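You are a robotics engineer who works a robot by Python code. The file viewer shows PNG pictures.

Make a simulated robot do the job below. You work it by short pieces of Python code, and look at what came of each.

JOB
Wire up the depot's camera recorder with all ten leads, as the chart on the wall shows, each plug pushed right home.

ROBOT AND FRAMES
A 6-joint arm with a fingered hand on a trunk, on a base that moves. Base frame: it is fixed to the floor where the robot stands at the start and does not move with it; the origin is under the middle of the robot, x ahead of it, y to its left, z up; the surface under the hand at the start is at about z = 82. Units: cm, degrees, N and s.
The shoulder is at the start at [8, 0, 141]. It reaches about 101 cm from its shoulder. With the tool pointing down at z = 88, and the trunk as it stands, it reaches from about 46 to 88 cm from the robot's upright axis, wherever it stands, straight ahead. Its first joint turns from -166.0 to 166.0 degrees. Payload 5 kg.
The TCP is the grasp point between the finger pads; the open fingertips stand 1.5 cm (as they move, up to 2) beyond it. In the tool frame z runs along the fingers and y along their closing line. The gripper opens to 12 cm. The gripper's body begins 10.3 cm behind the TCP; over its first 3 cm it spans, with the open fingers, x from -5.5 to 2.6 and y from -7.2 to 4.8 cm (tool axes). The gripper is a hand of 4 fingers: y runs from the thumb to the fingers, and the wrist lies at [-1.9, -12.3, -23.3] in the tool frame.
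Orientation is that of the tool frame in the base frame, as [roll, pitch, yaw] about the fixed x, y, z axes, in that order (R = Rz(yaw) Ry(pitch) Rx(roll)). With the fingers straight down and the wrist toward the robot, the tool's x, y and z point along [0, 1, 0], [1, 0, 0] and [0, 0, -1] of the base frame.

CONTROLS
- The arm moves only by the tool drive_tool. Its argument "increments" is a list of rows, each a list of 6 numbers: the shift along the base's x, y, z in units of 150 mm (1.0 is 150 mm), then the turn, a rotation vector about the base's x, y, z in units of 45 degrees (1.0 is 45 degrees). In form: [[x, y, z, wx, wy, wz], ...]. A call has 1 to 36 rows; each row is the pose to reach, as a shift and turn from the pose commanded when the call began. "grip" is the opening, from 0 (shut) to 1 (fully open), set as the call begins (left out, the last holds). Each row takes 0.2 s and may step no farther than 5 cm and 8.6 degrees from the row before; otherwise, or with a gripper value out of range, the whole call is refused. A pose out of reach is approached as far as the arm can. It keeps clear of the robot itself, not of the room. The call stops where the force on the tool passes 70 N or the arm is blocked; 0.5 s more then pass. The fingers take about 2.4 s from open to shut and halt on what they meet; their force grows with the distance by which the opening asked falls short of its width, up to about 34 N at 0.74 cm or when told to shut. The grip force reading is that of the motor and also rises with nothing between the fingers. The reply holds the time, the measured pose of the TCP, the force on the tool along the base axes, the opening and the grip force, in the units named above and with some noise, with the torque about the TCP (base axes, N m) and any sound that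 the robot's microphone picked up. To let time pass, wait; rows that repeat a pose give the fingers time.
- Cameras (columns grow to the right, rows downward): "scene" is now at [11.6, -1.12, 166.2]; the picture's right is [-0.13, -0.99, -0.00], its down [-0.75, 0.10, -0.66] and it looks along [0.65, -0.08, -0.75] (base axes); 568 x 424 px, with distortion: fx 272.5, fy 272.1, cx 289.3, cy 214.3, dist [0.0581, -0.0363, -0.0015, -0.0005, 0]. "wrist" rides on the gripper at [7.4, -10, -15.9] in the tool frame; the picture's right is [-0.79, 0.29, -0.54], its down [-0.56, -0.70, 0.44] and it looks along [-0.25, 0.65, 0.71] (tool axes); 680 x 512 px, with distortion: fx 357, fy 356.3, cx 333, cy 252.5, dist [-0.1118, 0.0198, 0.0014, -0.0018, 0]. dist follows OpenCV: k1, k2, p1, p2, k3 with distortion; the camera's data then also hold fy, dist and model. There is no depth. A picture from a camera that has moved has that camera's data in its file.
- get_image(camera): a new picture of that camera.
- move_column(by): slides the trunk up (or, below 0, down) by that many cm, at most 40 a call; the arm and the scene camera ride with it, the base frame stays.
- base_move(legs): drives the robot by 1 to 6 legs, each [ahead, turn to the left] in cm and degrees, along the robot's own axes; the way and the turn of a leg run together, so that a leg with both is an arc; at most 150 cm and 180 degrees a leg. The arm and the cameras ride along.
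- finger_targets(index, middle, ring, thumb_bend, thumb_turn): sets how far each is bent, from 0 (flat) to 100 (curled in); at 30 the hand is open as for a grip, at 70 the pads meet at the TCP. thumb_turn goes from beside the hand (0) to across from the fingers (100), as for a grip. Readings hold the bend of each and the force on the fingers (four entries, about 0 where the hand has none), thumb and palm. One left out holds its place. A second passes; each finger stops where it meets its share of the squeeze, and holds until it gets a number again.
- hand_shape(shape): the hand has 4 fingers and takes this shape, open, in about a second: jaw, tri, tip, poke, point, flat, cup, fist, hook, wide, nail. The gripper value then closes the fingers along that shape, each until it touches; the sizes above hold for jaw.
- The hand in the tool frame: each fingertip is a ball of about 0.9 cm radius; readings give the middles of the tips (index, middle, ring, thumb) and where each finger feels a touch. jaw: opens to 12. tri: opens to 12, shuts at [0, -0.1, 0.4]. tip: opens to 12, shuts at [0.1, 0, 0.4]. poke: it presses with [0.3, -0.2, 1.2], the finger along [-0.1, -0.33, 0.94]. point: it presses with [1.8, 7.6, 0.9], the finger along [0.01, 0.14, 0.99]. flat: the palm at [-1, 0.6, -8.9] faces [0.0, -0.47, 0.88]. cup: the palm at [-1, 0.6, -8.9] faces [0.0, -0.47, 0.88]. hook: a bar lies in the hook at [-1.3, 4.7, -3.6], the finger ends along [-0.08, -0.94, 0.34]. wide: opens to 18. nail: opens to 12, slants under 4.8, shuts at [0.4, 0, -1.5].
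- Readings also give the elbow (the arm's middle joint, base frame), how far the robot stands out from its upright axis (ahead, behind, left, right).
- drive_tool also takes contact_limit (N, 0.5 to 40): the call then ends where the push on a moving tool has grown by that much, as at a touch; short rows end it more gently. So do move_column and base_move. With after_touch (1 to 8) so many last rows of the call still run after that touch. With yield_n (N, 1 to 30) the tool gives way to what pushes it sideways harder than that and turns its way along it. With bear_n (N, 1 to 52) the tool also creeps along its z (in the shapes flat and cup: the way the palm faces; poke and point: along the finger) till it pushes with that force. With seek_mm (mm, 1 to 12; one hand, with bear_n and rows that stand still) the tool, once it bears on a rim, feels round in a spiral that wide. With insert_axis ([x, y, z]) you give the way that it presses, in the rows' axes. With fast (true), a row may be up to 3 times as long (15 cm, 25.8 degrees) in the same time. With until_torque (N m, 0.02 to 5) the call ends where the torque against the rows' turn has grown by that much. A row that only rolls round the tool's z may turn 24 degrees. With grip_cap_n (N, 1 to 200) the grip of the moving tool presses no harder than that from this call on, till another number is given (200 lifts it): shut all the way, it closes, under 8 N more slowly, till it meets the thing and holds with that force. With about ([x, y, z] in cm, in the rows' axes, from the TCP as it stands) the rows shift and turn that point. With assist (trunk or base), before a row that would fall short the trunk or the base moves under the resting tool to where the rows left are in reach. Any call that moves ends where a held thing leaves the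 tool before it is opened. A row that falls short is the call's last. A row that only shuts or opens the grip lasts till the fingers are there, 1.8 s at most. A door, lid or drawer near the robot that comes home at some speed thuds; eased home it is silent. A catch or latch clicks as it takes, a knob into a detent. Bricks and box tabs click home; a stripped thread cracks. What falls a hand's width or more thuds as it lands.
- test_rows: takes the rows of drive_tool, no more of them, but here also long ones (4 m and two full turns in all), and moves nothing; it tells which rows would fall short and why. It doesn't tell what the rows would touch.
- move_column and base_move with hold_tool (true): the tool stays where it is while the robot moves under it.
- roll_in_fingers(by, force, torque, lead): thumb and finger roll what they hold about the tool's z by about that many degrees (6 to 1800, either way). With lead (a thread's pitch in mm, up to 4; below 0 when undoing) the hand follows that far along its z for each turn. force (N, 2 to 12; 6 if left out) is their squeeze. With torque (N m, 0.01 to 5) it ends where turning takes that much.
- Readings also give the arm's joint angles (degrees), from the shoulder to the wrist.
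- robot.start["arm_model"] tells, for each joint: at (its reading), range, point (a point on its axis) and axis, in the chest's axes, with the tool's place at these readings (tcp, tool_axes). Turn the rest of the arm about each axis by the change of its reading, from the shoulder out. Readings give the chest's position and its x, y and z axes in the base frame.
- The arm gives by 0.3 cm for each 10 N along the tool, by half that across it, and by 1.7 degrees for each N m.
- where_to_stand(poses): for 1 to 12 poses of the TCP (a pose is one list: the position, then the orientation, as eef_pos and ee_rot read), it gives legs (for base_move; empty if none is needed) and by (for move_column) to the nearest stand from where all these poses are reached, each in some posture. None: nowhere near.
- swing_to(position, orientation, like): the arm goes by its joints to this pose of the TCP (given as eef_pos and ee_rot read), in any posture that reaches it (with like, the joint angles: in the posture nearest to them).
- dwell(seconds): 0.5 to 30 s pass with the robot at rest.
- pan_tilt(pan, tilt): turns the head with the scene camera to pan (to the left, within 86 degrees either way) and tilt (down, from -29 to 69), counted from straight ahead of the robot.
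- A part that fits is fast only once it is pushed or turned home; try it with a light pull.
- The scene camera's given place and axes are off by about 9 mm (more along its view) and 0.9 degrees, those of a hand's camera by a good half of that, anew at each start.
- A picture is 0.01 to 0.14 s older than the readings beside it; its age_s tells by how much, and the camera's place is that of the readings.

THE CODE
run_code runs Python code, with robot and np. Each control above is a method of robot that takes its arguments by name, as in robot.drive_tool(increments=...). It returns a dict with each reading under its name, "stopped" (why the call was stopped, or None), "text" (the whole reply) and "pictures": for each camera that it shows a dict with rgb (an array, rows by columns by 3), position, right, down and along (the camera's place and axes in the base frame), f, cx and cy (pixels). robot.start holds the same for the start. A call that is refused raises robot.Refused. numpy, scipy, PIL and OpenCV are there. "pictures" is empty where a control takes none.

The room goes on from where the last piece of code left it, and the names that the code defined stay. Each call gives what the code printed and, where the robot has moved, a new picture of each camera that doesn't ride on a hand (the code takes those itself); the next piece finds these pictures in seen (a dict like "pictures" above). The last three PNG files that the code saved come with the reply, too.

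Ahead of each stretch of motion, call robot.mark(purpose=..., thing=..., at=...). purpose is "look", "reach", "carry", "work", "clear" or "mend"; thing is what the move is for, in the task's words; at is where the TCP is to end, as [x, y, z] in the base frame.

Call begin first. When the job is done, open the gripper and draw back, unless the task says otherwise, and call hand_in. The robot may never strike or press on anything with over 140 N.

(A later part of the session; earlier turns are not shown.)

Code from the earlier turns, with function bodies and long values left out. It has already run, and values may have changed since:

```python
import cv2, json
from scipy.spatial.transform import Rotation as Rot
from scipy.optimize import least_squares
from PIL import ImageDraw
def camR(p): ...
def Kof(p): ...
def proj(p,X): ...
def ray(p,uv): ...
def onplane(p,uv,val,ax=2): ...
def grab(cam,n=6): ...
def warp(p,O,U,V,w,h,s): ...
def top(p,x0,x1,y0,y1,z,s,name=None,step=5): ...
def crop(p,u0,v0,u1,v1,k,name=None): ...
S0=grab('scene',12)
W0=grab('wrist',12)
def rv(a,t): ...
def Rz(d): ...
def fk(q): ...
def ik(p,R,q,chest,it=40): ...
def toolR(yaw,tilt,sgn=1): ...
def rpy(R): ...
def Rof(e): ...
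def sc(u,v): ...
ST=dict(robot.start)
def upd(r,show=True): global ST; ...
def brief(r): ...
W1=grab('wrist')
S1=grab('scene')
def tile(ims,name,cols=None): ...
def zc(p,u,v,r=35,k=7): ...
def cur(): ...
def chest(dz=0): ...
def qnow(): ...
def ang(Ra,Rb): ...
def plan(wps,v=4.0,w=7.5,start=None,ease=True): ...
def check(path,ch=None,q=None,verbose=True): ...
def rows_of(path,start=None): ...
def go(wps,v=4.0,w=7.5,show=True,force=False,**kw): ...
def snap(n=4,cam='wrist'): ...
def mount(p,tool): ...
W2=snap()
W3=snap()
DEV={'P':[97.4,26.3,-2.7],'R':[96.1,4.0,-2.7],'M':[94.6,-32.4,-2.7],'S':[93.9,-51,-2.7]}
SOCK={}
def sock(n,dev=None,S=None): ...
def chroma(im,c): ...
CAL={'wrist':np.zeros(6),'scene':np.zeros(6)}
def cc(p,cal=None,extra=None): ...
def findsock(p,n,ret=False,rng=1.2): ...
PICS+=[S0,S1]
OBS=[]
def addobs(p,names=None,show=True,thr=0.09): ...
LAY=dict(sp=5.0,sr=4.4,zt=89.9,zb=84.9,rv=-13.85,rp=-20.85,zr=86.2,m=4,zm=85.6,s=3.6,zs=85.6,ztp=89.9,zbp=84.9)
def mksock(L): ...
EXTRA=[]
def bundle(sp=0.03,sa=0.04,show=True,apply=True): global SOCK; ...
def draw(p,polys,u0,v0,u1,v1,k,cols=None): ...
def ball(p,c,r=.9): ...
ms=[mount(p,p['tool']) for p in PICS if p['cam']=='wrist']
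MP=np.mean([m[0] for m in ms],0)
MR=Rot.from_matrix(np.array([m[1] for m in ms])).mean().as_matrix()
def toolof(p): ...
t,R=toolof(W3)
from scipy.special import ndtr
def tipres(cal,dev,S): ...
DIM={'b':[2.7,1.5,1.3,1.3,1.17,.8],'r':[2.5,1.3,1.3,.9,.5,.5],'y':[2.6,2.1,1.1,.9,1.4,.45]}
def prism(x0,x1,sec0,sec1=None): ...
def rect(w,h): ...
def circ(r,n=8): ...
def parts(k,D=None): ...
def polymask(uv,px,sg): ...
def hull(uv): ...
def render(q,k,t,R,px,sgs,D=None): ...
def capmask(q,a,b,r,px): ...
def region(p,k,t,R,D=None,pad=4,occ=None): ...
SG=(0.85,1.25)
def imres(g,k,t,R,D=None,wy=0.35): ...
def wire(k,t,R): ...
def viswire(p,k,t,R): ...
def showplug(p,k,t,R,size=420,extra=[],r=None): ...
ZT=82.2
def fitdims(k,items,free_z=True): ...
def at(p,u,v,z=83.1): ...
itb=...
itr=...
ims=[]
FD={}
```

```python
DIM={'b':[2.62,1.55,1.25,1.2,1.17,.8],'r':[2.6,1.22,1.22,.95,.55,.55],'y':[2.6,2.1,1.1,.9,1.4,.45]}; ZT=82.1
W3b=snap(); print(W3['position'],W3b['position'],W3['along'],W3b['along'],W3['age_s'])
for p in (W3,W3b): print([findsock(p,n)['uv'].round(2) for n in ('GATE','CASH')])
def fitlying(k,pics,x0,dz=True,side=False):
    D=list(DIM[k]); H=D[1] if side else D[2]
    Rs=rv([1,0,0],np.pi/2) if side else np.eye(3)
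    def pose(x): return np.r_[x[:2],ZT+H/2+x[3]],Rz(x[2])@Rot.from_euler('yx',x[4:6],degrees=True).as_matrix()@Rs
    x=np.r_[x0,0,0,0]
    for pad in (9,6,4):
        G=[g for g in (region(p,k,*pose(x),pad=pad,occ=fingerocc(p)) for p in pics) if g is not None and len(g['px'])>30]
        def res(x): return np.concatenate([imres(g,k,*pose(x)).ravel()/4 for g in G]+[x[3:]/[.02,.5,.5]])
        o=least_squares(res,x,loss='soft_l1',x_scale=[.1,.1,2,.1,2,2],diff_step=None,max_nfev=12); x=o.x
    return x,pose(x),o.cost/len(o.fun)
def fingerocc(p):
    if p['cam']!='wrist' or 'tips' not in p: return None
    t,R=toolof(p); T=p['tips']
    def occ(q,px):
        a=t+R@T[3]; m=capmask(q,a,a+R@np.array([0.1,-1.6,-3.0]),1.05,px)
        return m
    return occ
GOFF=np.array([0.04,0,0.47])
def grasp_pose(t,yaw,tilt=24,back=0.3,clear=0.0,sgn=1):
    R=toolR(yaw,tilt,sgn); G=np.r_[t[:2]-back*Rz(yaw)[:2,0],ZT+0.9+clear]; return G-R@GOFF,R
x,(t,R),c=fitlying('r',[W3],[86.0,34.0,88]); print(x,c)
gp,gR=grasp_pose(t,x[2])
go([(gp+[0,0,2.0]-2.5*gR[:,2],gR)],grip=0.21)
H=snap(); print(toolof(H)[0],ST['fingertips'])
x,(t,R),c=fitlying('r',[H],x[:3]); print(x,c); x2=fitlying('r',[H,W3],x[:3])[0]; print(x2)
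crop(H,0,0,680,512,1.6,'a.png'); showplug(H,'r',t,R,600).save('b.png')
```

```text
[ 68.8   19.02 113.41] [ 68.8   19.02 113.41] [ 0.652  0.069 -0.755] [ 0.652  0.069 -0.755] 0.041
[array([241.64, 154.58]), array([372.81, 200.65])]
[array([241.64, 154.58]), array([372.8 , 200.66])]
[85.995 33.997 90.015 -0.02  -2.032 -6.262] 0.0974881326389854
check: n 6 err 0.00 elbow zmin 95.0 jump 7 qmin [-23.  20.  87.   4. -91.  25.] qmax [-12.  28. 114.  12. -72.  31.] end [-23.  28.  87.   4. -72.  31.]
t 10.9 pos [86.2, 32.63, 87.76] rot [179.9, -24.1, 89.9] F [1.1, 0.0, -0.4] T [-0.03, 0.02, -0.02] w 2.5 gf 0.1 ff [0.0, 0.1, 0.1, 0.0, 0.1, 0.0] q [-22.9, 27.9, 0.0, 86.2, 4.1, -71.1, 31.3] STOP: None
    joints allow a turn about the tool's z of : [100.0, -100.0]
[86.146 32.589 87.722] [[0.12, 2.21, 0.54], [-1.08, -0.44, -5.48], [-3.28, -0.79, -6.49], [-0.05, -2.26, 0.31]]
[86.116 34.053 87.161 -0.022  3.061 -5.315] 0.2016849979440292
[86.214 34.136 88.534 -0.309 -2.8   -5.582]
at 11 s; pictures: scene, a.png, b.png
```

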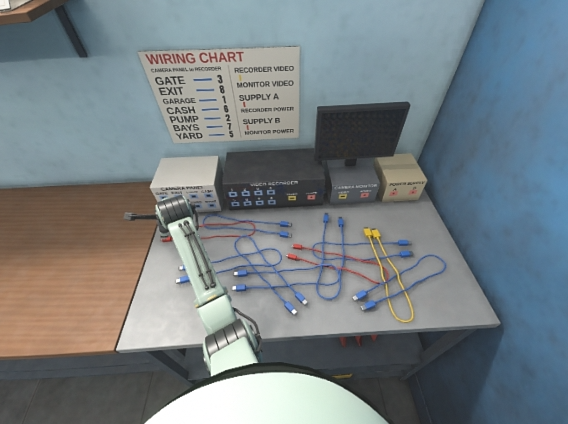

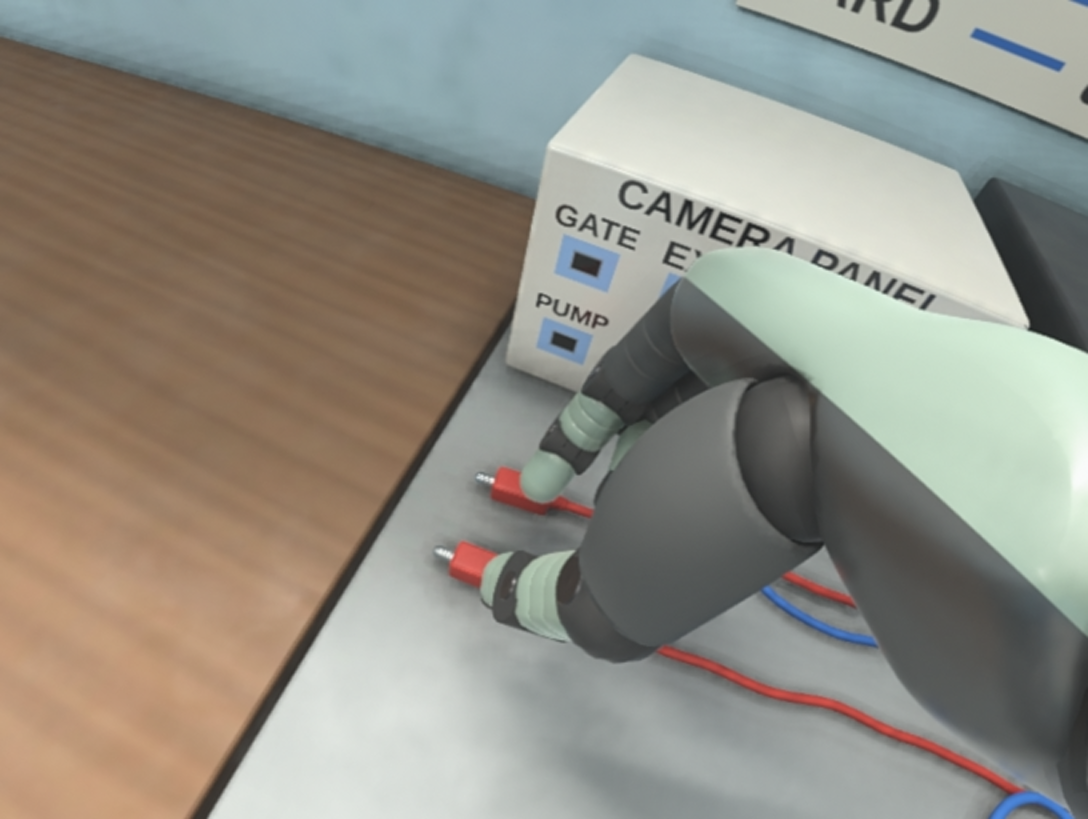

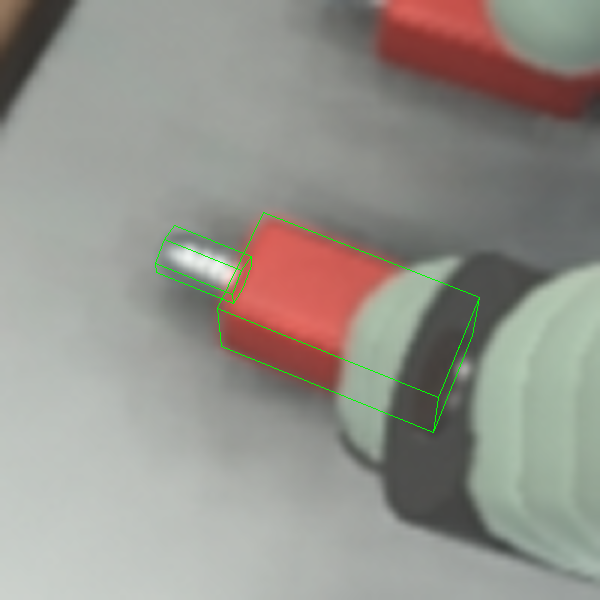

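```python
addobs(H)
def tnow():
    p=robot.get_image(camera='wrist')['pictures']['wrist']; p=dict(p); p['position']=np.array(p['position'],float); return toolof(p)
cur0=cur
def cur(): return tnow()
def drive(path,show=True,**kw):
    return upd(robot.drive_tool(increments=[[float(x) for x in row] for row in rows_of(path)],**kw),show)
gp,gR=grasp_pose(np.array([86.15,34.08,0]),88.0)
path=plan([(gp+[0,0,.6],gR)],v=1.0,ease=False)+[(gp+[0,0,.6-.1*i],gR) for i in range(1,13)]
r=drive(path,contact_limit=2.5); print(r['text']); print(tnow()[0],gp)
H=snap(); crop(H,240,230,440,430,4,'a.png')
```

```text
wrist GATE(0.04 -0.17|2.68 2.19|0.04) PUMP(0.04 -0.21|2.68 2.18|0.03)
t 14.1 pos [86.16, 33.65, 83.61] rot [179.6, -23.7, 88.1] F [-0.3, 0.6, 0.8] T [-0.02, 0.03, 0.02] w 2.56 gf 0.0 ff [0.1, 0.0, 0.0, 0.0, 0.8, 0.1] q [-24.6, 26.6, 0.0, 81.4, 1.0, -64.6, 34.5] STOP: stopped in row 10: the force on the tool changed by as much as was asked; the commanded pose now lies on the row's line, as far along as the tool got
    touch : [None, None, None, [-0.68, -2.45, 1.42]]
    joints allow a turn about the tool's z of : [90.0, -100.0]
    stopped in row 10 : the force on the tool changed by as much as was asked; the commanded pose now lies on the row's line, as far along as the tool got
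time_s: 14.1
eef_pos: [86.16, 33.65, 83.61]
ee_rot: [179.6, -23.7, 88.1]
wrist_force: [-0.3, 0.6, 0.8]
ft_torque: [-0.02, 0.03, 0.02]
width: 2.56
grip_force: 0.0
shape: tip
bend: [61.0, 93.0, 95.0, 61.0, 100.0]
finger forces: [0.1, 0.0, 0.0, 0.0, 0.8, 0.1]
fingertips: [[0.12, 2.21, 0.54], [-1.08, -0.44, -5.48], [-3.28, -0.79, -6.49], [-0.05, -2.26, 0.31]]
touch: [-, -, -, [-0.68, -2.45, 1.42]]
joint angles: [-24.6, 26.6, 0.0, 81.4, 1.0, -64.6, 34.5]
elbow: [42.78, 9.41, 97.53]
joints allow a turn about the tool's z of: [90.0, -100.0]
trunk travel left (down, up): [-59.9, 24.1]
robot x, y, heading: [14.99, 0.16, 0.0]
stands out: [76.3, 29.6, 35.4, 33.8]
chest position: [15.15, -0.02, 131.89]
chest axes: [[1.0, -0.0013, 0.0001], [0.0013, 1.0, 0.0], [-0.0001, 0.0, 1.0]]
head pan, tilt: [-7.3, 48.8]
stopped in row 10: the force on the tool changed by as much as was asked; the commanded pose now lies on the row's line, as far along as the tool got
[86.13  33.628 83.705] [86.132 33.553 83.413]
at 14 s; pictures: scene, a.png
```

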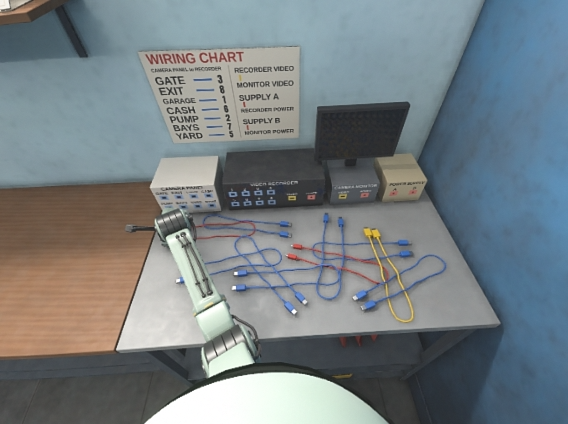

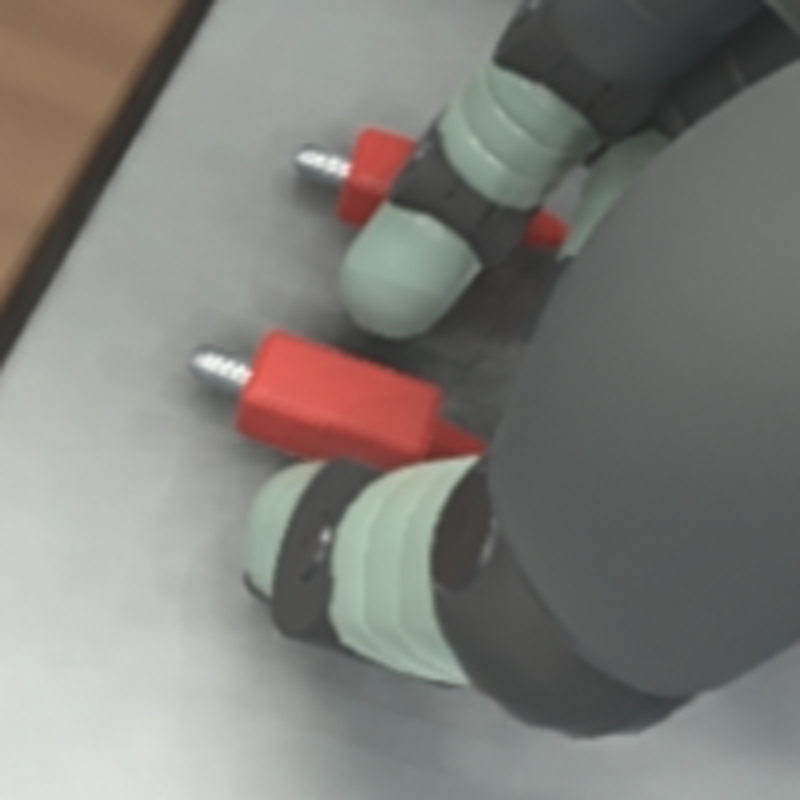

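```python
robot.mark(purpose='reach',thing='red power lead, near plug',at=[86.1,33.6,83.5])
r=upd(robot.drive_tool(increments=[[0]*6]*6,grip=0,grip_cap_n=10,bear_n=3,insert_axis=[0,0,-1]))
print(r['fingertips'],r['bend'],tnow()[0])
def tipsw():
    t,R=tnow(); T=np.array(ST['fingertips'])[[0,3]]; print('balls',t+T@R.T)
    for c in ST.get('touch',[]):
        if c is not None: print('touch',t+R@np.array(c))
tipsw()
H=snap(); crop(H,260,250,400,390,6,'a.png')
```

```text
t 16.9 pos [86.21, 33.63, 83.49] rot [179.6, -23.7, 88.1] F [0.2, 0.6, 2.4] T [0.0, -0.01, -0.03] w 0.83 gf 9.8 ff [9.1, 0.0, 0.1, 0.1, 10.5, 0.0] q [-24.5, 26.6, 0.0, 81.2, 1.0, -64.5, 34.4] STOP: None
    mean force : [-0.36, -0.19, 3.14]
    touch : [[0.14, 0.64, 0.56], None, None, [0.0, -0.97, 0.49]]
    joints allow a turn about the tool's z of : [90.0, -100.0]
[[0.29, 1.2, 0.48], [-1.05, -0.3, -6.93], [-3.3, -0.52, -7.69], [0.09, -1.55, 0.29]] [67.0, 100.0, 100.0, 66.0, 100.0] [86.181 33.614 83.598]
balls [[87.401 34.026 83.285]
 [84.642 33.872 83.357]]
touch [86.838 33.943 83.147]
touch [85.223 33.847 83.142]
at 17 s; pictures: scene, a.png
```

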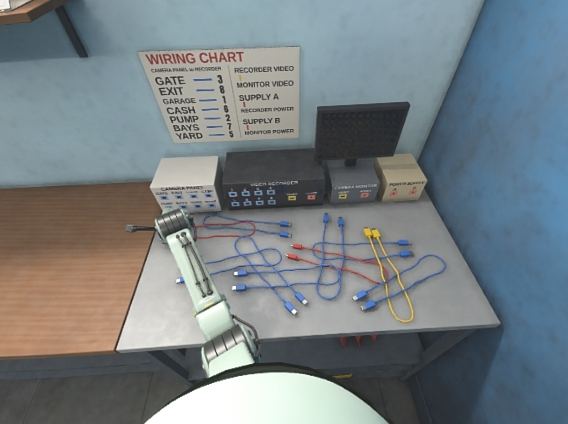

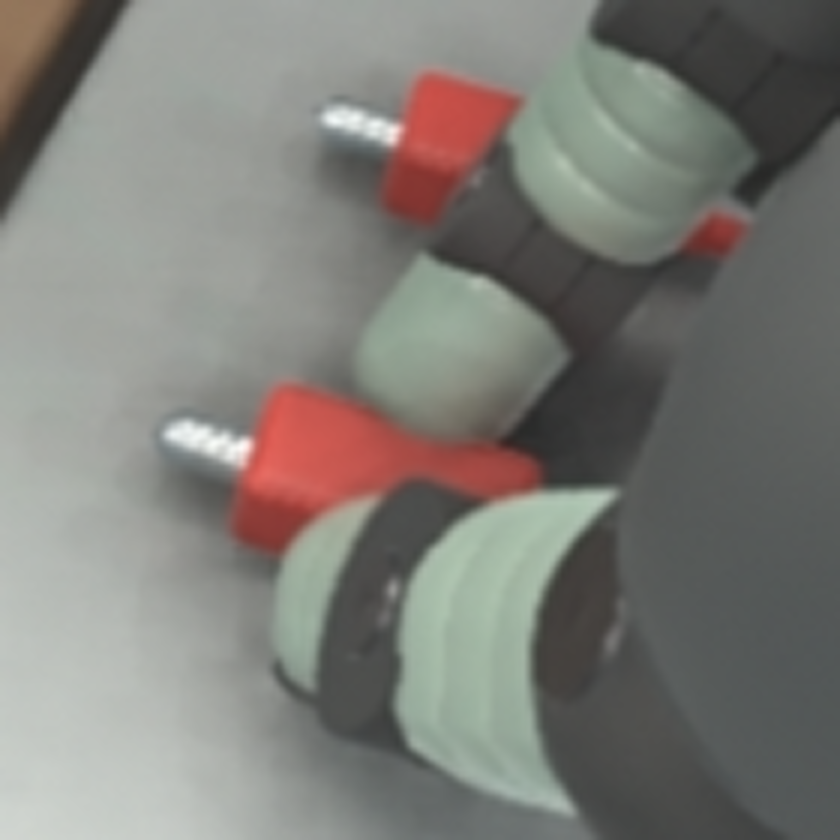

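```python
robot.mark(purpose='carry',thing='red power lead, near plug to recorder POWER',at=[92,-16.5,87])
t,R=tnow()
path=[(t,R)]*2+[(t+[0,0,z],R) for z in (.4,1.2,2,2.8,3.6,4)]
r=drive(path,grip=0,grip_cap_n=25); print(r['fingertips'],r['bend']); tipsw()
H=snap()
def fitheld(p,k,x0=None,pads=(9,6,4),wimg=1/4/4):
    tt,Rt=toolof(p); T=p['tips']; mid=(T[0]+T[3])/2
    # x: body centre in the tool frame, then pitch about tool y, yaw, roll
    def pose(x): 
        Rp=rv([0,1,0],np.radians(x[3]))@np.diag([1,-1,-1.])@Rot.from_euler('zx',x[4:6],degrees=True).as_matrix()
        return tt+Rt@x[:3],Rt@Rp
    x=np.array(x0 if x0 is not None else [0.1,mid[1],1.1,-24,0,0],float); xp=x.copy()
    for pad in pads:
        g=region(p,k,*pose(x),pad=pad,occ=heldocc(p))
        def res(x): return np.r_[imres(g,k,*pose(x)).ravel()*wimg,(x[1]-mid[1])/.08,(x[:3]-xp[:3])/1.,x[4:6]/4]
        o=least_squares(res,x,loss='soft_l1',f_scale=.3,x_scale=[.1,.1,.1,2,2,2],max_nfev=15); x=o.x
    return x,pose(x),o.cost/len(o.fun)
def heldocc(p):
    t,R=toolof(p); T=p['tips']
    def occ(q,px):
        a=t+R@T[3]; m=capmask(q,a,a+R@np.array([0.1,-1.6,-3.0]),1.0,px)|capmask(q,a+R@np.array([0,-.35,-.9]),a+R@np.array([0.1,-1.6,-3.0]),1.2,px)
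        a=t+R@T[0]; m|=capmask(q,a,a+R@np.array([0.1,1.6,-3.0]),0.95,px)
        return m
    return occ
x,(t,R),c=fitheld(H,'r'); print(x,t,rpy(R),c)
tile([crop(H,260,250,400,390,5),showplug(H,'r',t,R,700)],'a.png')
```

```text
t 18.8 pos [86.21, 33.47, 87.5] rot [179.5, -23.7, 88.1] F [-0.1, -0.9, 0.8] T [-0.02, -0.01, -0.04] w 0.88 gf 11.1 ff [11.1, 0.0, 0.0, 0.0, 11.0, 0.0] q [-24.5, 28.1, 0.0, 85.6, 1.0, -70.3, 34.5] STOP: None
    touch : [[0.17, 0.57, 0.48], None, None, [0.07, -0.62, 0.35]]
    joints allow a turn about the tool's z of : [100.0, -110.0]
[[0.29, 1.2, 0.48], [-1.1, -0.24, -6.94], [-3.27, -0.57, -7.83], [0.02, -1.39, 0.25]] [67.0, 100.0, 100.0, 67.0, 100.0]
balls [[87.427 33.885 87.25 ]
 [84.825 33.646 87.335]]
touch [86.794 33.8   87.198]
touch [85.598 33.702 87.269]
[ -0.01    0.082   1.377 -28.791   1.395  -3.896] [86.32  34.014 86.301] [-4.152  5.203 89.149] 0.01984037576886117
at 19 s; pictures: scene, a.png
```

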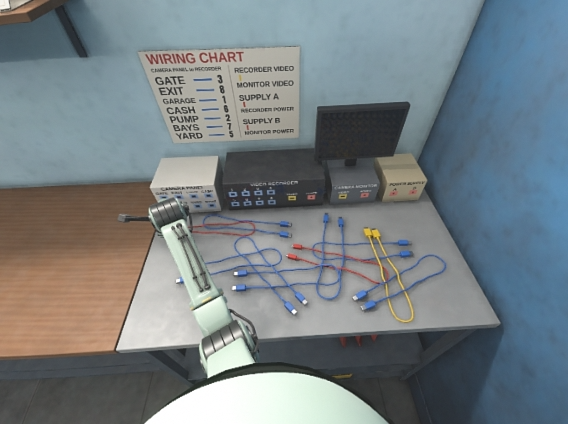

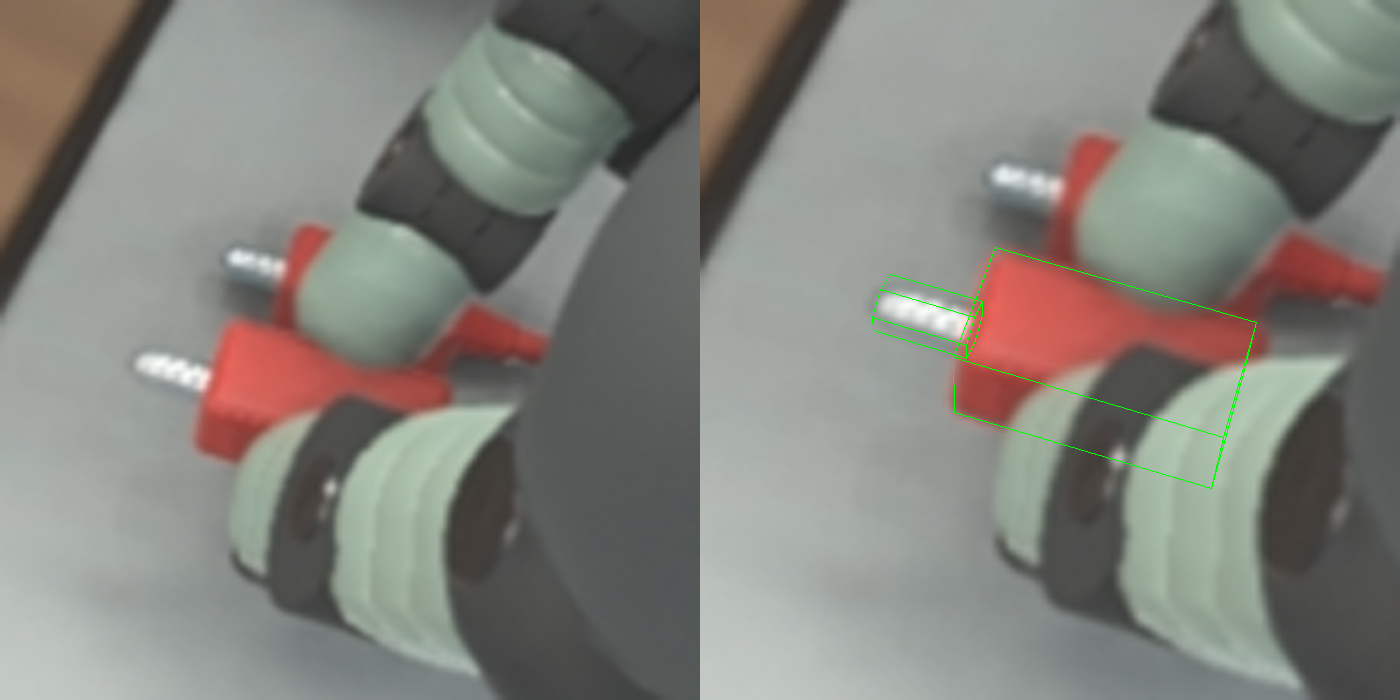

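```python
c,Rs=sock('RP'); print(c)
Rg=toolR(-3.1,24)
go([([84,24,93],toolR(65,24)),([82,0,93],toolR(15,24)),(c-10.5*Rs[:,0]+[0,0,1.8],Rg)],v=3.0,w=6)
print(ST['fingertips']); tipsw()
H=snap(); addobs(H)
x,(t,R),cst=fitheld(H,'r'); print(x,t,rpy(R),cst)
crop(H,0,0,680,512,1.6,'a.png'); showplug(H,'r',t,R,600).save('b.png')
```

```text
[ 95.396 -16.542  86.671]
check: n 19 err 0.00 elbow zmin 94.6 jump 6 qmin [ -24.   18.   89.  -37. -101.   37.] qmax [  3.  27. 112.  -1. -73.  87.] end [  3.  23.  95. -37. -93.  87.]
t 23.1 pos [84.98, -16.1, 88.55] rot [-180.0, -24.3, -2.8] F [0.0, 1.1, -0.4] T [0.01, 0.02, 0.0] w 0.85 gf 10.9 ff [15.3, 0.1, 0.0, 0.1, 15.4, 0.0] q [3.5, 23.2, 0.0, 95.4, -36.6, -93.0, 86.9] STOP: None
    touch : [[0.46, 0.58, 0.5], None, None, [0.29, -0.69, 0.35]]
    joints allow a turn about the tool's z of : [40.0, -210.0]
[[0.36, 1.16, 0.48], [-1.1, -0.24, -6.94], [-3.37, -0.44, -7.77], [0.3, -1.42, 0.24]]
balls [[ 85.437 -17.18   88.03 ]
 [ 85.41  -14.597  88.232]]
touch [ 85.565 -16.606  88.054]
touch [ 85.411 -15.327  88.125]
wrist RV(0.21 0.38|2.76 2.30|0.04) RP(0.34 0.38|2.80 2.31|0.04) MV(0.29 0.29|2.73 2.22|0.06) MP(0.39 0.27|2.75 2.21|0.06) A(0.49 0.35|2.65 2.15|0.07) B(0.54 0.38|2.63 2.14|0.07)
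[  0.239  -0.122   1.106 -24.685  -3.637  -7.74 ] [ 85.657 -15.903  87.418] [-7.582 -0.126 -6.423] 0.03179886616501593
at 23 s; pictures: scene, a.png, b.png
```

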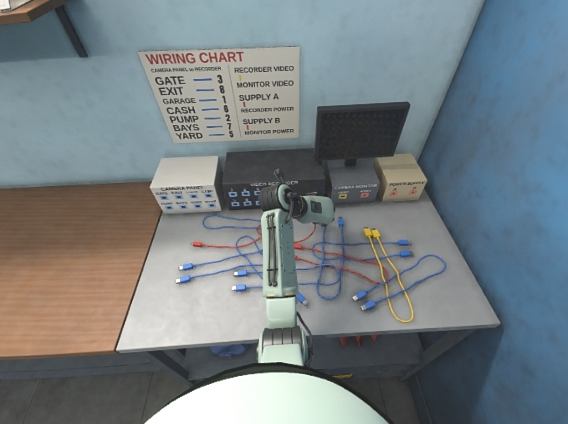

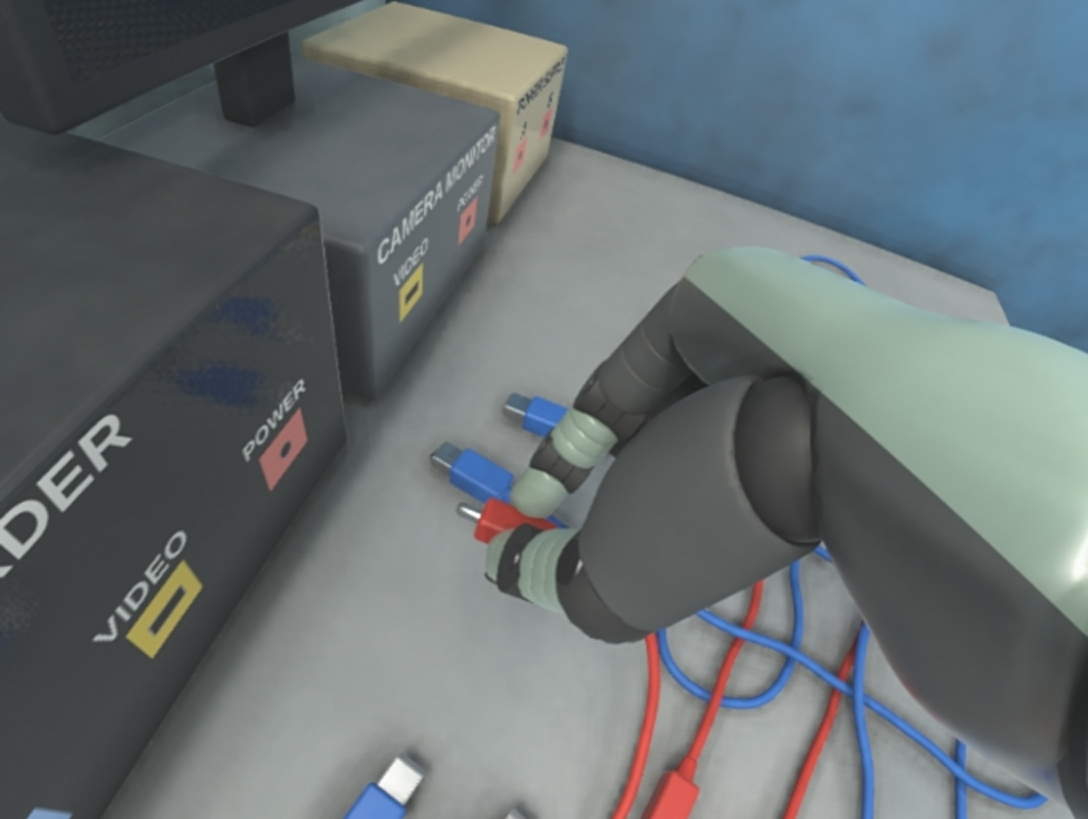

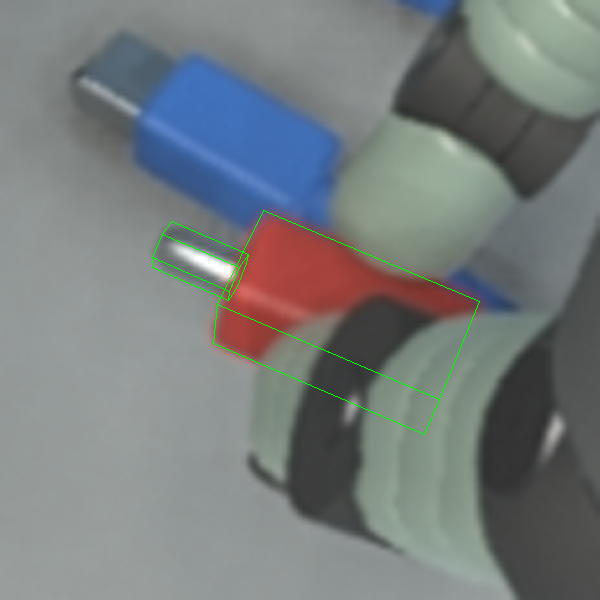

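```python
def bundle(sp=0.05,sa=0.06,show=True,apply=True):
    global SOCK
    pics=[]
    for o in OBS:
        if not any(o[0] is p for p in pics): pics.append(o[0])
    ks=list(LAY); ds=list(DEV)
    x0=np.r_[CAL['wrist'],CAL['scene'],np.ravel([DEV[d] for d in ds]),[LAY[k] for k in ks],np.zeros(6*len(pics))]
    grp=[[(o[1],o[2]) for o in OBS if o[0] is p] for p in pics]; n0=24+len(ks)
    def unpack(x): return {'wrist':x[:6],'scene':x[6:12]},{d:list(x[12+3*i:15+3*i]) for i,d in enumerate(ds)},dict(zip(ks,x[24:n0]))
    def res(x,det=False):
        cal,dev,L=unpack(x); S=mksock(L); r=[]; W={n:sock(n,dev,S)[0] for n in S}; rr=[]
        for i,p in enumerate(pics):
            e=x[n0+6*i:n0+6*i+6]; q=cc(p,cal,e)
            d=(proj(q,np.array([W[n] for n,_ in grp[i]]))-np.array([u for _,u in grp[i]])).ravel(); rr.append(np.sqrt((d**2).mean()))
            r+=[d/(0.15 if p['cam']=='wrist' else 0.2),e[:3]/sp,e[3:]/sa]
        r+=[x[:3]/.35,x[3:6]/.35,x[6:9]/.6,x[9:12]/.6]
        a=np.array([dev[d][2] for d in ds]); r.append((a-a[:2].mean())/.3)
        n=Rz(a[:2].mean())[:,0]; dd=np.array([n[:2]@dev[d][:2] for d in ds]); r.append((dd[2:]-dd[1])/.3)
        r.append([(L['zm']-L['zs'])/.1])
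        for f in EXTRA: r.append(f(cal,dev,S))
        return rr if det else np.concatenate(r)
    o=least_squares(res,x0,loss='soft_l1',f_scale=2.,max_nfev=30); cal,dev,L=unpack(o.x)
    sd=np.sqrt(np.diag(np.linalg.inv(o.jac.T@o.jac)))
    if apply:
        CAL.update({k:v.copy() for k,v in cal.items()}); DEV.update(dev); LAY.update(L); SOCK=mksock(LAY)
    if show:
        print('cost %.1f'%o.cost,'n',len(o.fun),'rms',np.round(res(o.x,True),2)); print(cal,'\nsd',sd[:6]); print({d:np.round(v,2).tolist() for d,v in dev.items()},'sd',sd[12:24]); print({k:round(float(v),2) for k,v in L.items()})
        if show==2: print(o.x[n0:].reshape(-1,6))
bundle(show=2)
for p in PICS:
    if p['cam']=='wrist': addobs(p,show=False)
bundle(show=2)
for p in PICS:
    if p['cam']=='wrist' and p not in [] : pass
print(sock('RP')[0], findsock(H,'RP')['a'])
for r_ in (PICS[-1],): print(toolof(r_)[0],ST['eef_pos'])
```

```text
cost 33.0 n 283 rms [0.12 0.08 0.08 0.07 0.03 0.08 0.1  0.03 0.06]
{'wrist': array([-0.086, -0.046, -0.499,  0.275,  0.076,  0.123]), 'scene': array([ 0.224,  0.031,  0.2  ,  0.005, -0.909,  0.128])} 
sd [0.058 0.076 0.134 0.086 0.073 0.067]
{'P': [97.59, 26.81, -3.36], 'R': [96.38, 4.42, -3.22], 'M': [94.33, -31.98, -3.26], 'S': [93.34, -50.03, -3.27]} sd [0.124 0.061 0.112 0.083 0.066 0.108 0.076 0.07  0.16  0.093 0.121 0.206]
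{'sp': 4.99, 'sr': 4.4, 'zt': 90.44, 'zb': 85.46, 'rv': -13.99, 'rp': -20.97, 'zr': 86.95, 'm': 3.98, 'zm': 86.45, 's': 3.49, 'zs': 86.39, 'ztp': 90.5, 'zbp': 85.53}
[[-0.002 -0.003  0.007  0.006 -0.005  0.01 ]
 [ 0.002  0.032 -0.01  -0.034 -0.024  0.028]
 [-0.01   0.016  0.001 -0.017 -0.023  0.058]
 [-0.001 -0.111  0.005  0.102  0.027 -0.074]
 [ 0.029  0.018  0.018 -0.027  0.042 -0.002]
 [-0.002  0.002  0.004 -0.003 -0.005 -0.006]
 [ 0.005  0.002 -0.009 -0.003  0.003 -0.003]
 [-0.016  0.037  0.004 -0.029 -0.007 -0.004]
 [-0.003 -0.01  -0.033  0.027 -0.008 -0.005]]
cost 36.5 n 333 rms [0.12 0.08 0.1  0.08 0.07 0.07 0.03 0.03 0.04 0.04 0.02 0.03 0.06]
{'wrist': array([-0.093, -0.045, -0.55 ,  0.308,  0.095,  0.146]), 'scene': array([ 0.233,  0.026,  0.109,  0.023, -0.929,  0.145])} 
sd [0.056 0.075 0.123 0.08  0.063 0.055]
{'P': [97.6, 26.85, -3.4], 'R': [96.39, 4.45, -3.24], 'M': [94.33, -31.96, -3.28], 'S': [93.33, -50.01, -3.3]} sd [0.099 0.05  0.091 0.079 0.061 0.098 0.075 0.066 0.154 0.091 0.119 0.201]
{'sp': 5.0, 'sr': 4.4, 'zt': 90.5, 'zb': 85.52, 'rv': -14.0, 'rp': -20.98, 'zr': 87.01, 'm': 3.98, 'zm': 86.5, 's': 3.49, 'zs': 86.46, 'ztp': 90.58, 'zbp': 85.6}
[[-0.002 -0.003  0.006  0.004 -0.004  0.009]
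 [-0.002  0.001  0.003 -0.001 -0.005 -0.007]
 [ 0.005  0.002 -0.009 -0.002  0.002 -0.001]
 [ 0.001  0.034 -0.012 -0.036 -0.028  0.028]
 [-0.009  0.012  0.003 -0.013 -0.022  0.061]
 [-0.005 -0.122 -0.003  0.119  0.015 -0.075]
 [ 0.01  -0.004  0.004 -0.002  0.021 -0.005]
 [ 0.011 -0.005  0.003 -0.003  0.02  -0.006]
 [-0.045 -0.004 -0.002 -0.001 -0.023 -0.011]
 [ 0.018  0.046  0.018 -0.03   0.018  0.   ]
 [ 0.049  0.019 -0.004 -0.012  0.027  0.011]
 [-0.026  0.016  0.014 -0.009 -0.015 -0.005]
 [-0.005 -0.015 -0.038  0.019 -0.008  0.003]]
[ 95.201 -16.495  87.005] [0.022 0.06  2.747 2.265 0.143 0.219]
[ 84.979 -15.995  88.327] [84.98, -16.1, 88.55]
at 23 s; pictures: none, as the robot has not moved
```

```python
def gripinfo():
    T=np.array(ST['fingertips']); tc=ST.get('touch') or [None]*4
    if tc[0] is not None and tc[3] is not None: return (np.array(tc[0])+np.array(tc[3]))/2
    return (T[0]+T[3])/2+[0,.06,0.05]
_snap=snap
def snap(n=4,cam='wrist'):
    p=_snap(n,cam); p['mid']=gripinfo(); p['eef']=cur0(); return p
def heldR(x): return rv([0,1,0],np.radians(x[3]))@np.diag([1,-1,-1.])@Rot.from_euler('zx',x[4:6],degrees=True).as_matrix()
def fitheld(p,k,x0=None,pads=(8,5,4),wimg=1/30,sroll=1.5,syaw=3):
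    tt,Rt=toolof(p); mid=p['mid']
    def pose(x): return tt+Rt@x[:3],Rt@heldR(x)
    x=np.array(list(x0[:6]) if x0 is not None else [0.1,mid[1],1.0,-24,0,0],float); x=np.r_[x,DIM[k]]; xp=x.copy()
    for pad in pads:
        g=region(p,k,*pose(x),D=x[6:],pad=pad,occ=heldocc(p))
        def res(x): return np.r_[imres(g,k,*pose(x),D=x[6:]).ravel()*wimg]
        def pri(x): return np.r_[(x[1]-mid[1])/.02,(x[:3]-xp[:3])/1.,x[4]/syaw,x[5]/sroll,(x[6:]-DIM[k])/.025]
        def tot(x):
            e=res(x); s=0.2; return np.r_[np.sign(e)*s*np.sqrt(2*(np.sqrt(1+(e/s)**2)-1)),pri(x)]
        o=least_squares(tot,x,x_scale=[.1,.1,.1,2,2,2]+[.05]*6,max_nfev=15); x=o.x
    return x,pose(x),np.sqrt(np.mean(res(x)**2))/wimg
def tipof(k,x): return x[:3]+heldR(x)[:,0]*(x[6]/2+x[9])
H['mid']=gripinfo(); H['eef']=cur0()
x,(t,R),cst=fitheld(H,'r',x); print(x,t,rpy(R),cst,'tip',tipof('r',x))
def aim(k,x,name,stand,off=(0,0),roll=True,frac=1.):
    c,Rs=sock(name); Rp=heldR(x if roll else np.r_[x[:5],0]); Rt=Rs@Rp.T
    return c+Rs@np.array([-stand,off[0],off[1]])-Rt@tipof(k,x),Rt
def rel(p,k,x,name):
    tt,Rt=toolof(p); c,Rs=sock(name); return Rs.T@(tt+Rt@tipof(k,x)-c),rpy(Rs.T@Rt@heldR(x))
def showrel(p,k,x,name,size=700,r=75):
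    tt,Rt=toolof(p); c,Rs=sock(name); t=tt+Rt@x[:3]; R=Rt@heldR(x)
    fr=[c+Rs@np.array([0,a*1.37,b*1.13]) for a,b in((1,1),(1,-1),(-1,-1),(-1,1),(1,1))]
    return showplug(p,k,t+0*R[:,0],R,size,[fr,[c,c-3*Rs[:,0]]],r=r)
gp,gR=aim('r',x,'RP',1.5,roll=False); print(gp,rpy(gR))
go([(gp,gR)],v=2.5); H=snap(); x,(t,R),cst=fitheld(H,'r',x); print(x,cst,'tip',tipof('r',x),'rel',rel(H,'r',x,'RP')); print(toolof(H)[0]-gp, H['eef'][0]-gp)
f=findsock(H,'RP'); print(f)
showrel(H,'r',x,'RP',900).save('a.png')
```

```text
[  0.216  -0.055   1.275 -23.533  -3.19   -0.585   2.608   1.203   1.212   0.951   0.551   0.55 ] [ 85.703 -15.972  87.254] [-0.375 -0.82  -6.011] 5.622844956627442 tip [2.28  0.071 2.173]
[ 90.746 -16.337  88.087] [180.    -23.533  -0.054]
check: n 4 err 0.00 elbow zmin 96.5 jump 4 qmin [  4.  24.  83. -36. -92.  87.] qmax [  4.  31.  93. -35. -87.  87.] end [  4.  31.  83. -35. -87.  87.]
t 24.5 pos [90.57, -16.11, 88.28] rot [-179.9, -23.5, -0.3] F [1.2, -0.4, -0.3] T [0.0, -0.02, 0.0] w 0.86 gf 10.9 ff [11.5, 0.0, 0.0, 0.0, 11.7, 0.0] q [3.9, 30.4, 0.0, 83.2, -35.4, -88.1, 87.2] STOP: None
    touch : [[0.21, 0.64, 0.54], None, None, [0.03, -0.68, 0.37]]
    joints allow a turn about the tool's z of : [90.0, -240.0]
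[  0.133  -0.019   1.362 -24.078  -1.551  -0.272   2.598   1.213   1.216   0.946   0.545   0.55 ] 5.455805134656523 tip [2.182 0.042 2.278] rel (array([-1.691,  0.125,  0.024]), array([-0.173,  0.599,  1.529]))
[-0.134  0.11   0.162] [-0.176  0.227  0.193]
{'uv': array([261.54 , 304.622]), 'a': array([-0.061, -0.305,  2.7  ,  2.221,  0.232,  0.429]), 'rel': np.float64(0.059939273320663136), 'X': array([ 95.205, -16.435,  87.31 ])}
at 25 s; pictures: scene, a.png
```

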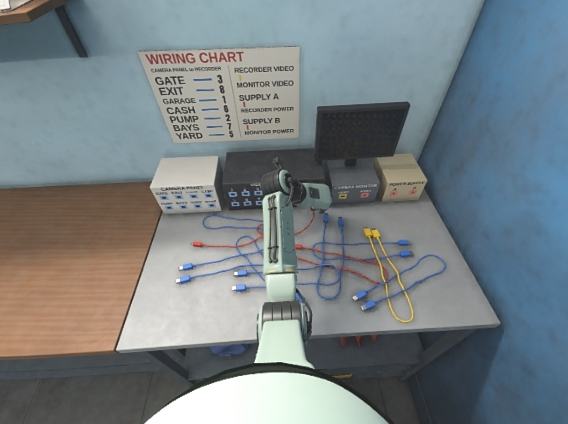

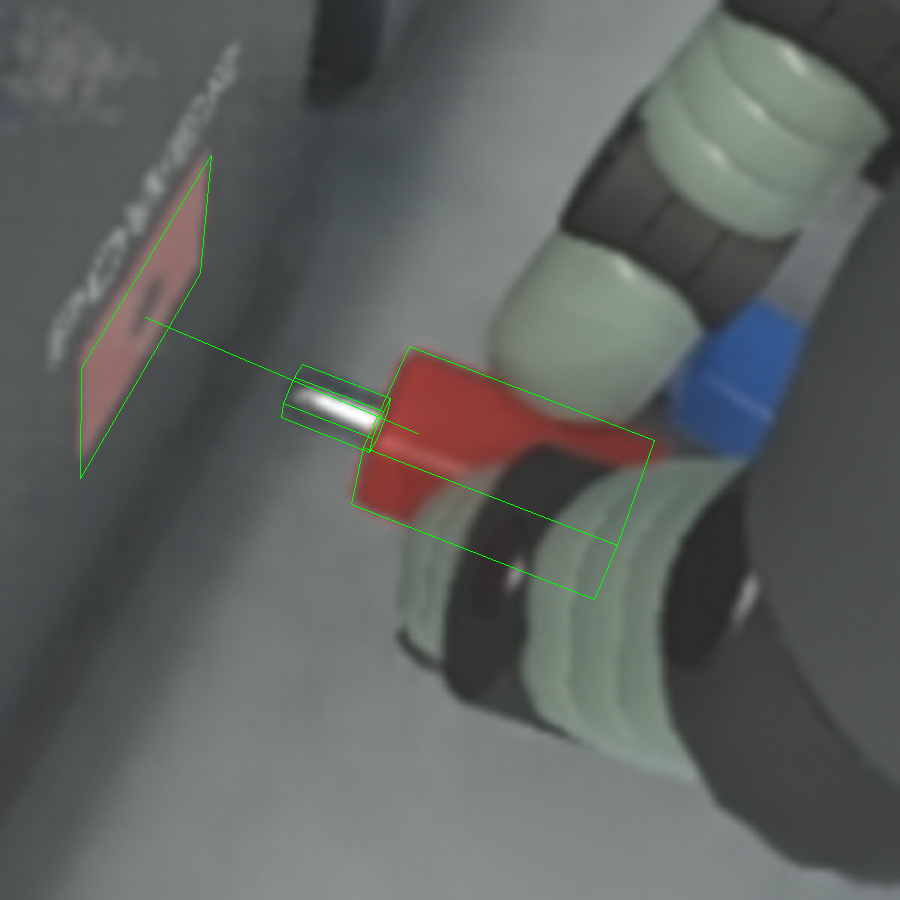

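```python
def fixpose(p,names,rng=0.5):
    """tool pose of picture p from both readings and the sockets that it shows"""
    tc,Rc=toolof(p); te,Re=p['eef']; t0=(tc+te)/2; R0_=Rot.from_matrix(np.array([Rc,Rc,Re])).mean().as_matrix()
    ob=[]
    for n in names:
        f=findsock(p,n,rng=rng+.3)
        if f and f['rel']<0.1 and abs(f['a'][2]-2.7)<.25 and abs(f['a'][3]-2.23)<.3: ob.append((n,f['uv']))
    def mk(e):
        R=Rot.from_rotvec(np.radians(e[3:])).as_matrix()@R0_; q=dict(p); q['position']=t0+e[:3]+R@MP; q['right'],q['down'],q['along']=(R@MR).T; return q
    def res(e):
        r=[e[:3]/.08,e[3:]/.1]
        if ob: r.append(((proj(cc(mk(e)),np.array([sock(n)[0] for n,_ in ob]))-np.array([u for _,u in ob]))/np.array([[.3 if n==names[0] else .7] for n,_ in ob])).ravel())
        return np.concatenate(r)
    e=least_squares(res,np.zeros(6),loss='soft_l1',f_scale=2).x
    print('fix',[n for n,_ in ob],e,'cam-eef',tc-te)
    return mk(e)
Hf=fixpose(H,['RP','RV','MV','MP']); d,a=rel(Hf,'r',x,'RP'); print(d,a)
c,Rs=sock('RP')
def relrows(D,Rs,rot=None):
    return [[float(v) for v in np.r_[Rs@np.array(d_)/15,(np.zeros(3) if rot is None else rot)/45]] for d_ in D]
D=[[-d[0]-1.0,-d[1],-d[2]],[-d[0]-.5,-d[1],-d[2]]]+[[-d[0]+s,-d[1],-d[2]] for s in np.arange(-.3,1.25,.1)]
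r=upd(robot.drive_tool(increments=relrows(D,Rs),contact_limit=5)); print(ST['fingertips'])
H=snap(); x,(t,R),cst=fitheld(H,'r',x); Hf=fixpose(H,['RP','RV','MV','MP']); print(x,cst,rel(Hf,'r',x,'RP'))
showrel(Hf,'r',x,'RP',800,60).save('a.png')
```

```text
fix ['RP', 'RV'] [-0.042  0.034 -0.044  0.002  0.007  0.008] cam-eef [ 0.041 -0.117 -0.031]
[-1.758  0.213 -0.004] [-0.179  0.597  1.505]
t 27.4 pos [92.52, -16.62, 88.05] rot [-179.9, -23.5, -0.3] F [-2.1, -1.1, -0.3] T [0.0, 0.01, -0.01] w 0.78 gf 24.7 ff [22.9, 0.0, 0.0, 0.1, 22.1, 0.0] q [4.1, 33.2, 0.0, 78.0, -35.4, -86.0, 88.4] STOP: stopped in row 12: the force on the tool changed by as much as was asked; the commanded pose now lies on the row's line, as far along as the tool got
    touch : [[0.21, 0.58, 0.42], None, None, [-0.03, -0.76, 0.32]]
    joints allow a turn about the tool's z of : [90.0, -210.0]
    stopped in row 12 : the force on the tool changed by as much as was asked; the commanded pose now lies on the row's line, as far along as the tool got
[[0.22, 1.18, 0.55], [-1.1, -0.35, -6.88], [-3.23, -0.5, -7.76], [0.01, -1.44, 0.27]]
fix ['RV'] [-0.024  0.095 -0.018 -0.001  0.002  0.012] cam-eef [-0.036 -0.123  0.047]
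[ -0.008  -0.09    1.153 -29.596   1.909  -0.392   2.605   1.212   1.215   0.951   0.549   0.55 ] 3.800946876736628 (array([-0.034,  0.061, -0.249]), array([-0.077,  6.081,  4.892]))
at 27 s; pictures: scene, a.png
```

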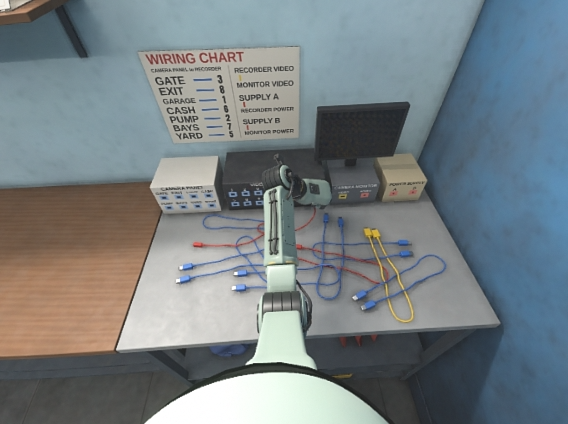

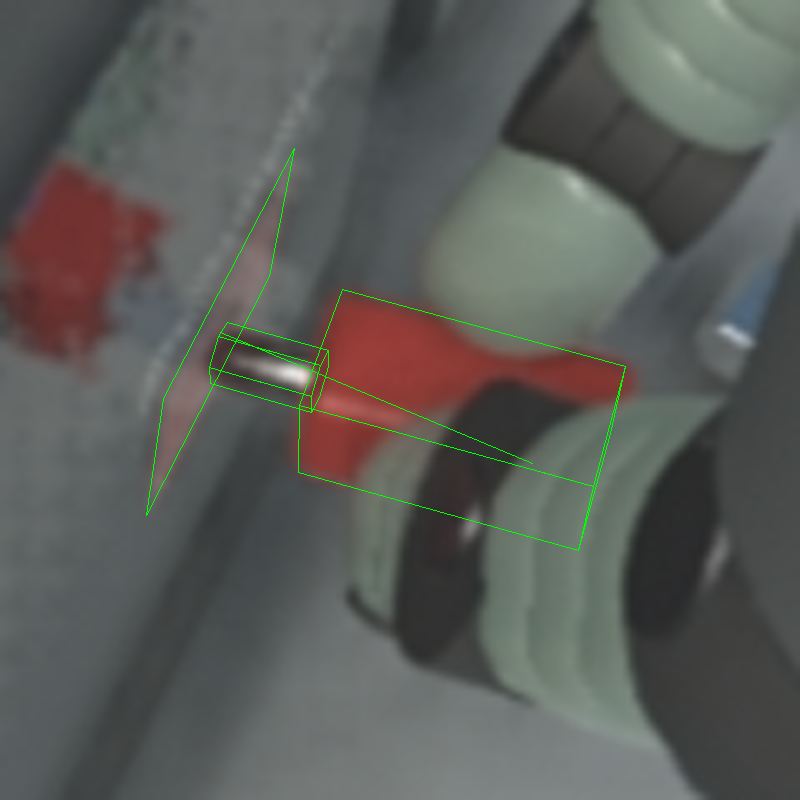

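```python
robot.mark(purpose='work',thing='red power lead, plug into recorder POWER',at=[93.4,-16.6,88.2])
def corr_rows(Hf,k,x,name,stands,roll=False,off=(0,0),gain=1.):
    tt,Rt=toolof(Hf); rows=[]
    for s in stands:
        gp,gR=aim(k,x,name,s,off,roll=roll)
        rows.append([float(v) for v in np.r_[(gp-tt)/15,np.degrees(Rot.from_matrix(gR@Rt.T).as_rotvec())/45]])
    return rows
rows=corr_rows(Hf,'r',x,'RP',[0.3,0.3]); rows[0]=[v*.5 for v in rows[0]]; rows[0][0]-=0.15/15; print(np.array(rows)*[15,15,15,45,45,45])
r=upd(robot.drive_tool(increments=rows))
H=snap(); x,(t,R),cst=fitheld(H,'r',x); Hf=fixpose(H,['RP','RV','MV','MP']); print(x,cst,rel(Hf,'r',x,'RP'))
im1=showrel(Hf,'r',x,'RP',700,60)
r=upd(robot.drive_tool(increments=[[0]*6]*4,bear_n=16,seek_mm=4,insert_axis=[float(v) for v in Rs[:,0]])); print(r['text'][-400:])
H=snap(); x2,(t,R),cst=fitheld(H,'r',x); Hf=fixpose(H,['RV','MV','MP']); print(x2,cst,rel(Hf,'r',x2,'RP'))
tile([im1,showrel(Hf,'r',x2,'RP',700,60)],'a.png')
```

```text
[[-0.347  0.098 -0.022 -0.2   -3.033 -2.435]
 [-0.395  0.197 -0.043 -0.399 -6.065 -4.871]]
t 28.3 pos [92.23, -16.27, 88.09] rot [179.5, -29.6, -4.9] F [-0.3, 0.2, -0.4] T [0.03, -0.04, 0.0] w 0.89 gf 11.1 ff [10.8, 0.0, 0.0, 0.0, 10.7, 0.0] q [2.6, 30.3, 0.0, 80.5, -38.7, -84.3, 97.0] STOP: None
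    touch : [[0.25, 0.66, 0.41], None, None, [0.15, -0.71, 0.38]]
    joints allow a turn about the tool's z of : [90.0, -250.0]
fix ['RV'] [-0.113  0.057 -0.032 -0.004  0.006  0.022] cam-eef [-0.061 -0.005  0.027]
[ -0.003  -0.026   1.383 -28.085   0.27   -0.285   2.61    1.215   1.217   0.949   0.548   0.55 ] 4.613295156498212 (array([-0.192,  0.036, -0.076]), array([-0.659, -1.554, -1.618]))
t 33.6 pos [93.48, -16.69, 87.82] rot [179.5, -26.3, -5.5] F [-5.0, 0.2, 0.7] T [0.0, 0.07, 0.01] w 0.71 gf 24.8 ff [23.9, 0.1, 0.1, 0.1, 24.0, 0.1] q [2.8, 34.5, 0.0, 74.1, -38.8, -85.5, 96.7] STOP: stopped in row 4: it sank and bears again, or is held from two sides; the commanded pose is now the measured one
    mean force : [-5.29, 0.22, 0.05]
    touch : [[0.16, 0.59, 0.46], None, None, [0.15, -0.67, 0.24]]
    joints allow a turn about the tool's z of : [80.0, -230.0]
    the tool went since the first touch : [1.0, -0.19, -0.11]
    heard : snap
    stopped in row 4 : it sank and bears again, or is held from two sides; the commanded pose is now the measured one
1]
trunk travel left (down, up): [-59.9, 24.1]
robot x, y, heading: [15.0, 0.16, 0.0]
stands out: [80.1, 29.6, 33.8, 33.8]
chest position: [14.98, -0.02, 131.99]
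chest axes: [[1.0, -0.0012, 0.0005], [0.0012, 1.0, -0.0001], [-0.0005, 0.0001, 1.0]]
head pan, tilt: [-7.3, 48.8]
heard: snap
stopped in row 4: it sank and bears again, or is held from two sides; the commanded pose is now the measured one
fix [] [0. 0. 0. 0. 0. 0.] cam-eef [-0.013  0.112  0.078]
[  0.294  -0.039   1.444 -23.088  -5.778  -0.183   2.599   1.213   1.216   0.945   0.567   0.55 ] 4.756534775786725 (array([ 1.405, -0.57 , -0.182]), array([-0.329, -3.288, -8.289]))
at 34 s; pictures: scene, a.png
```

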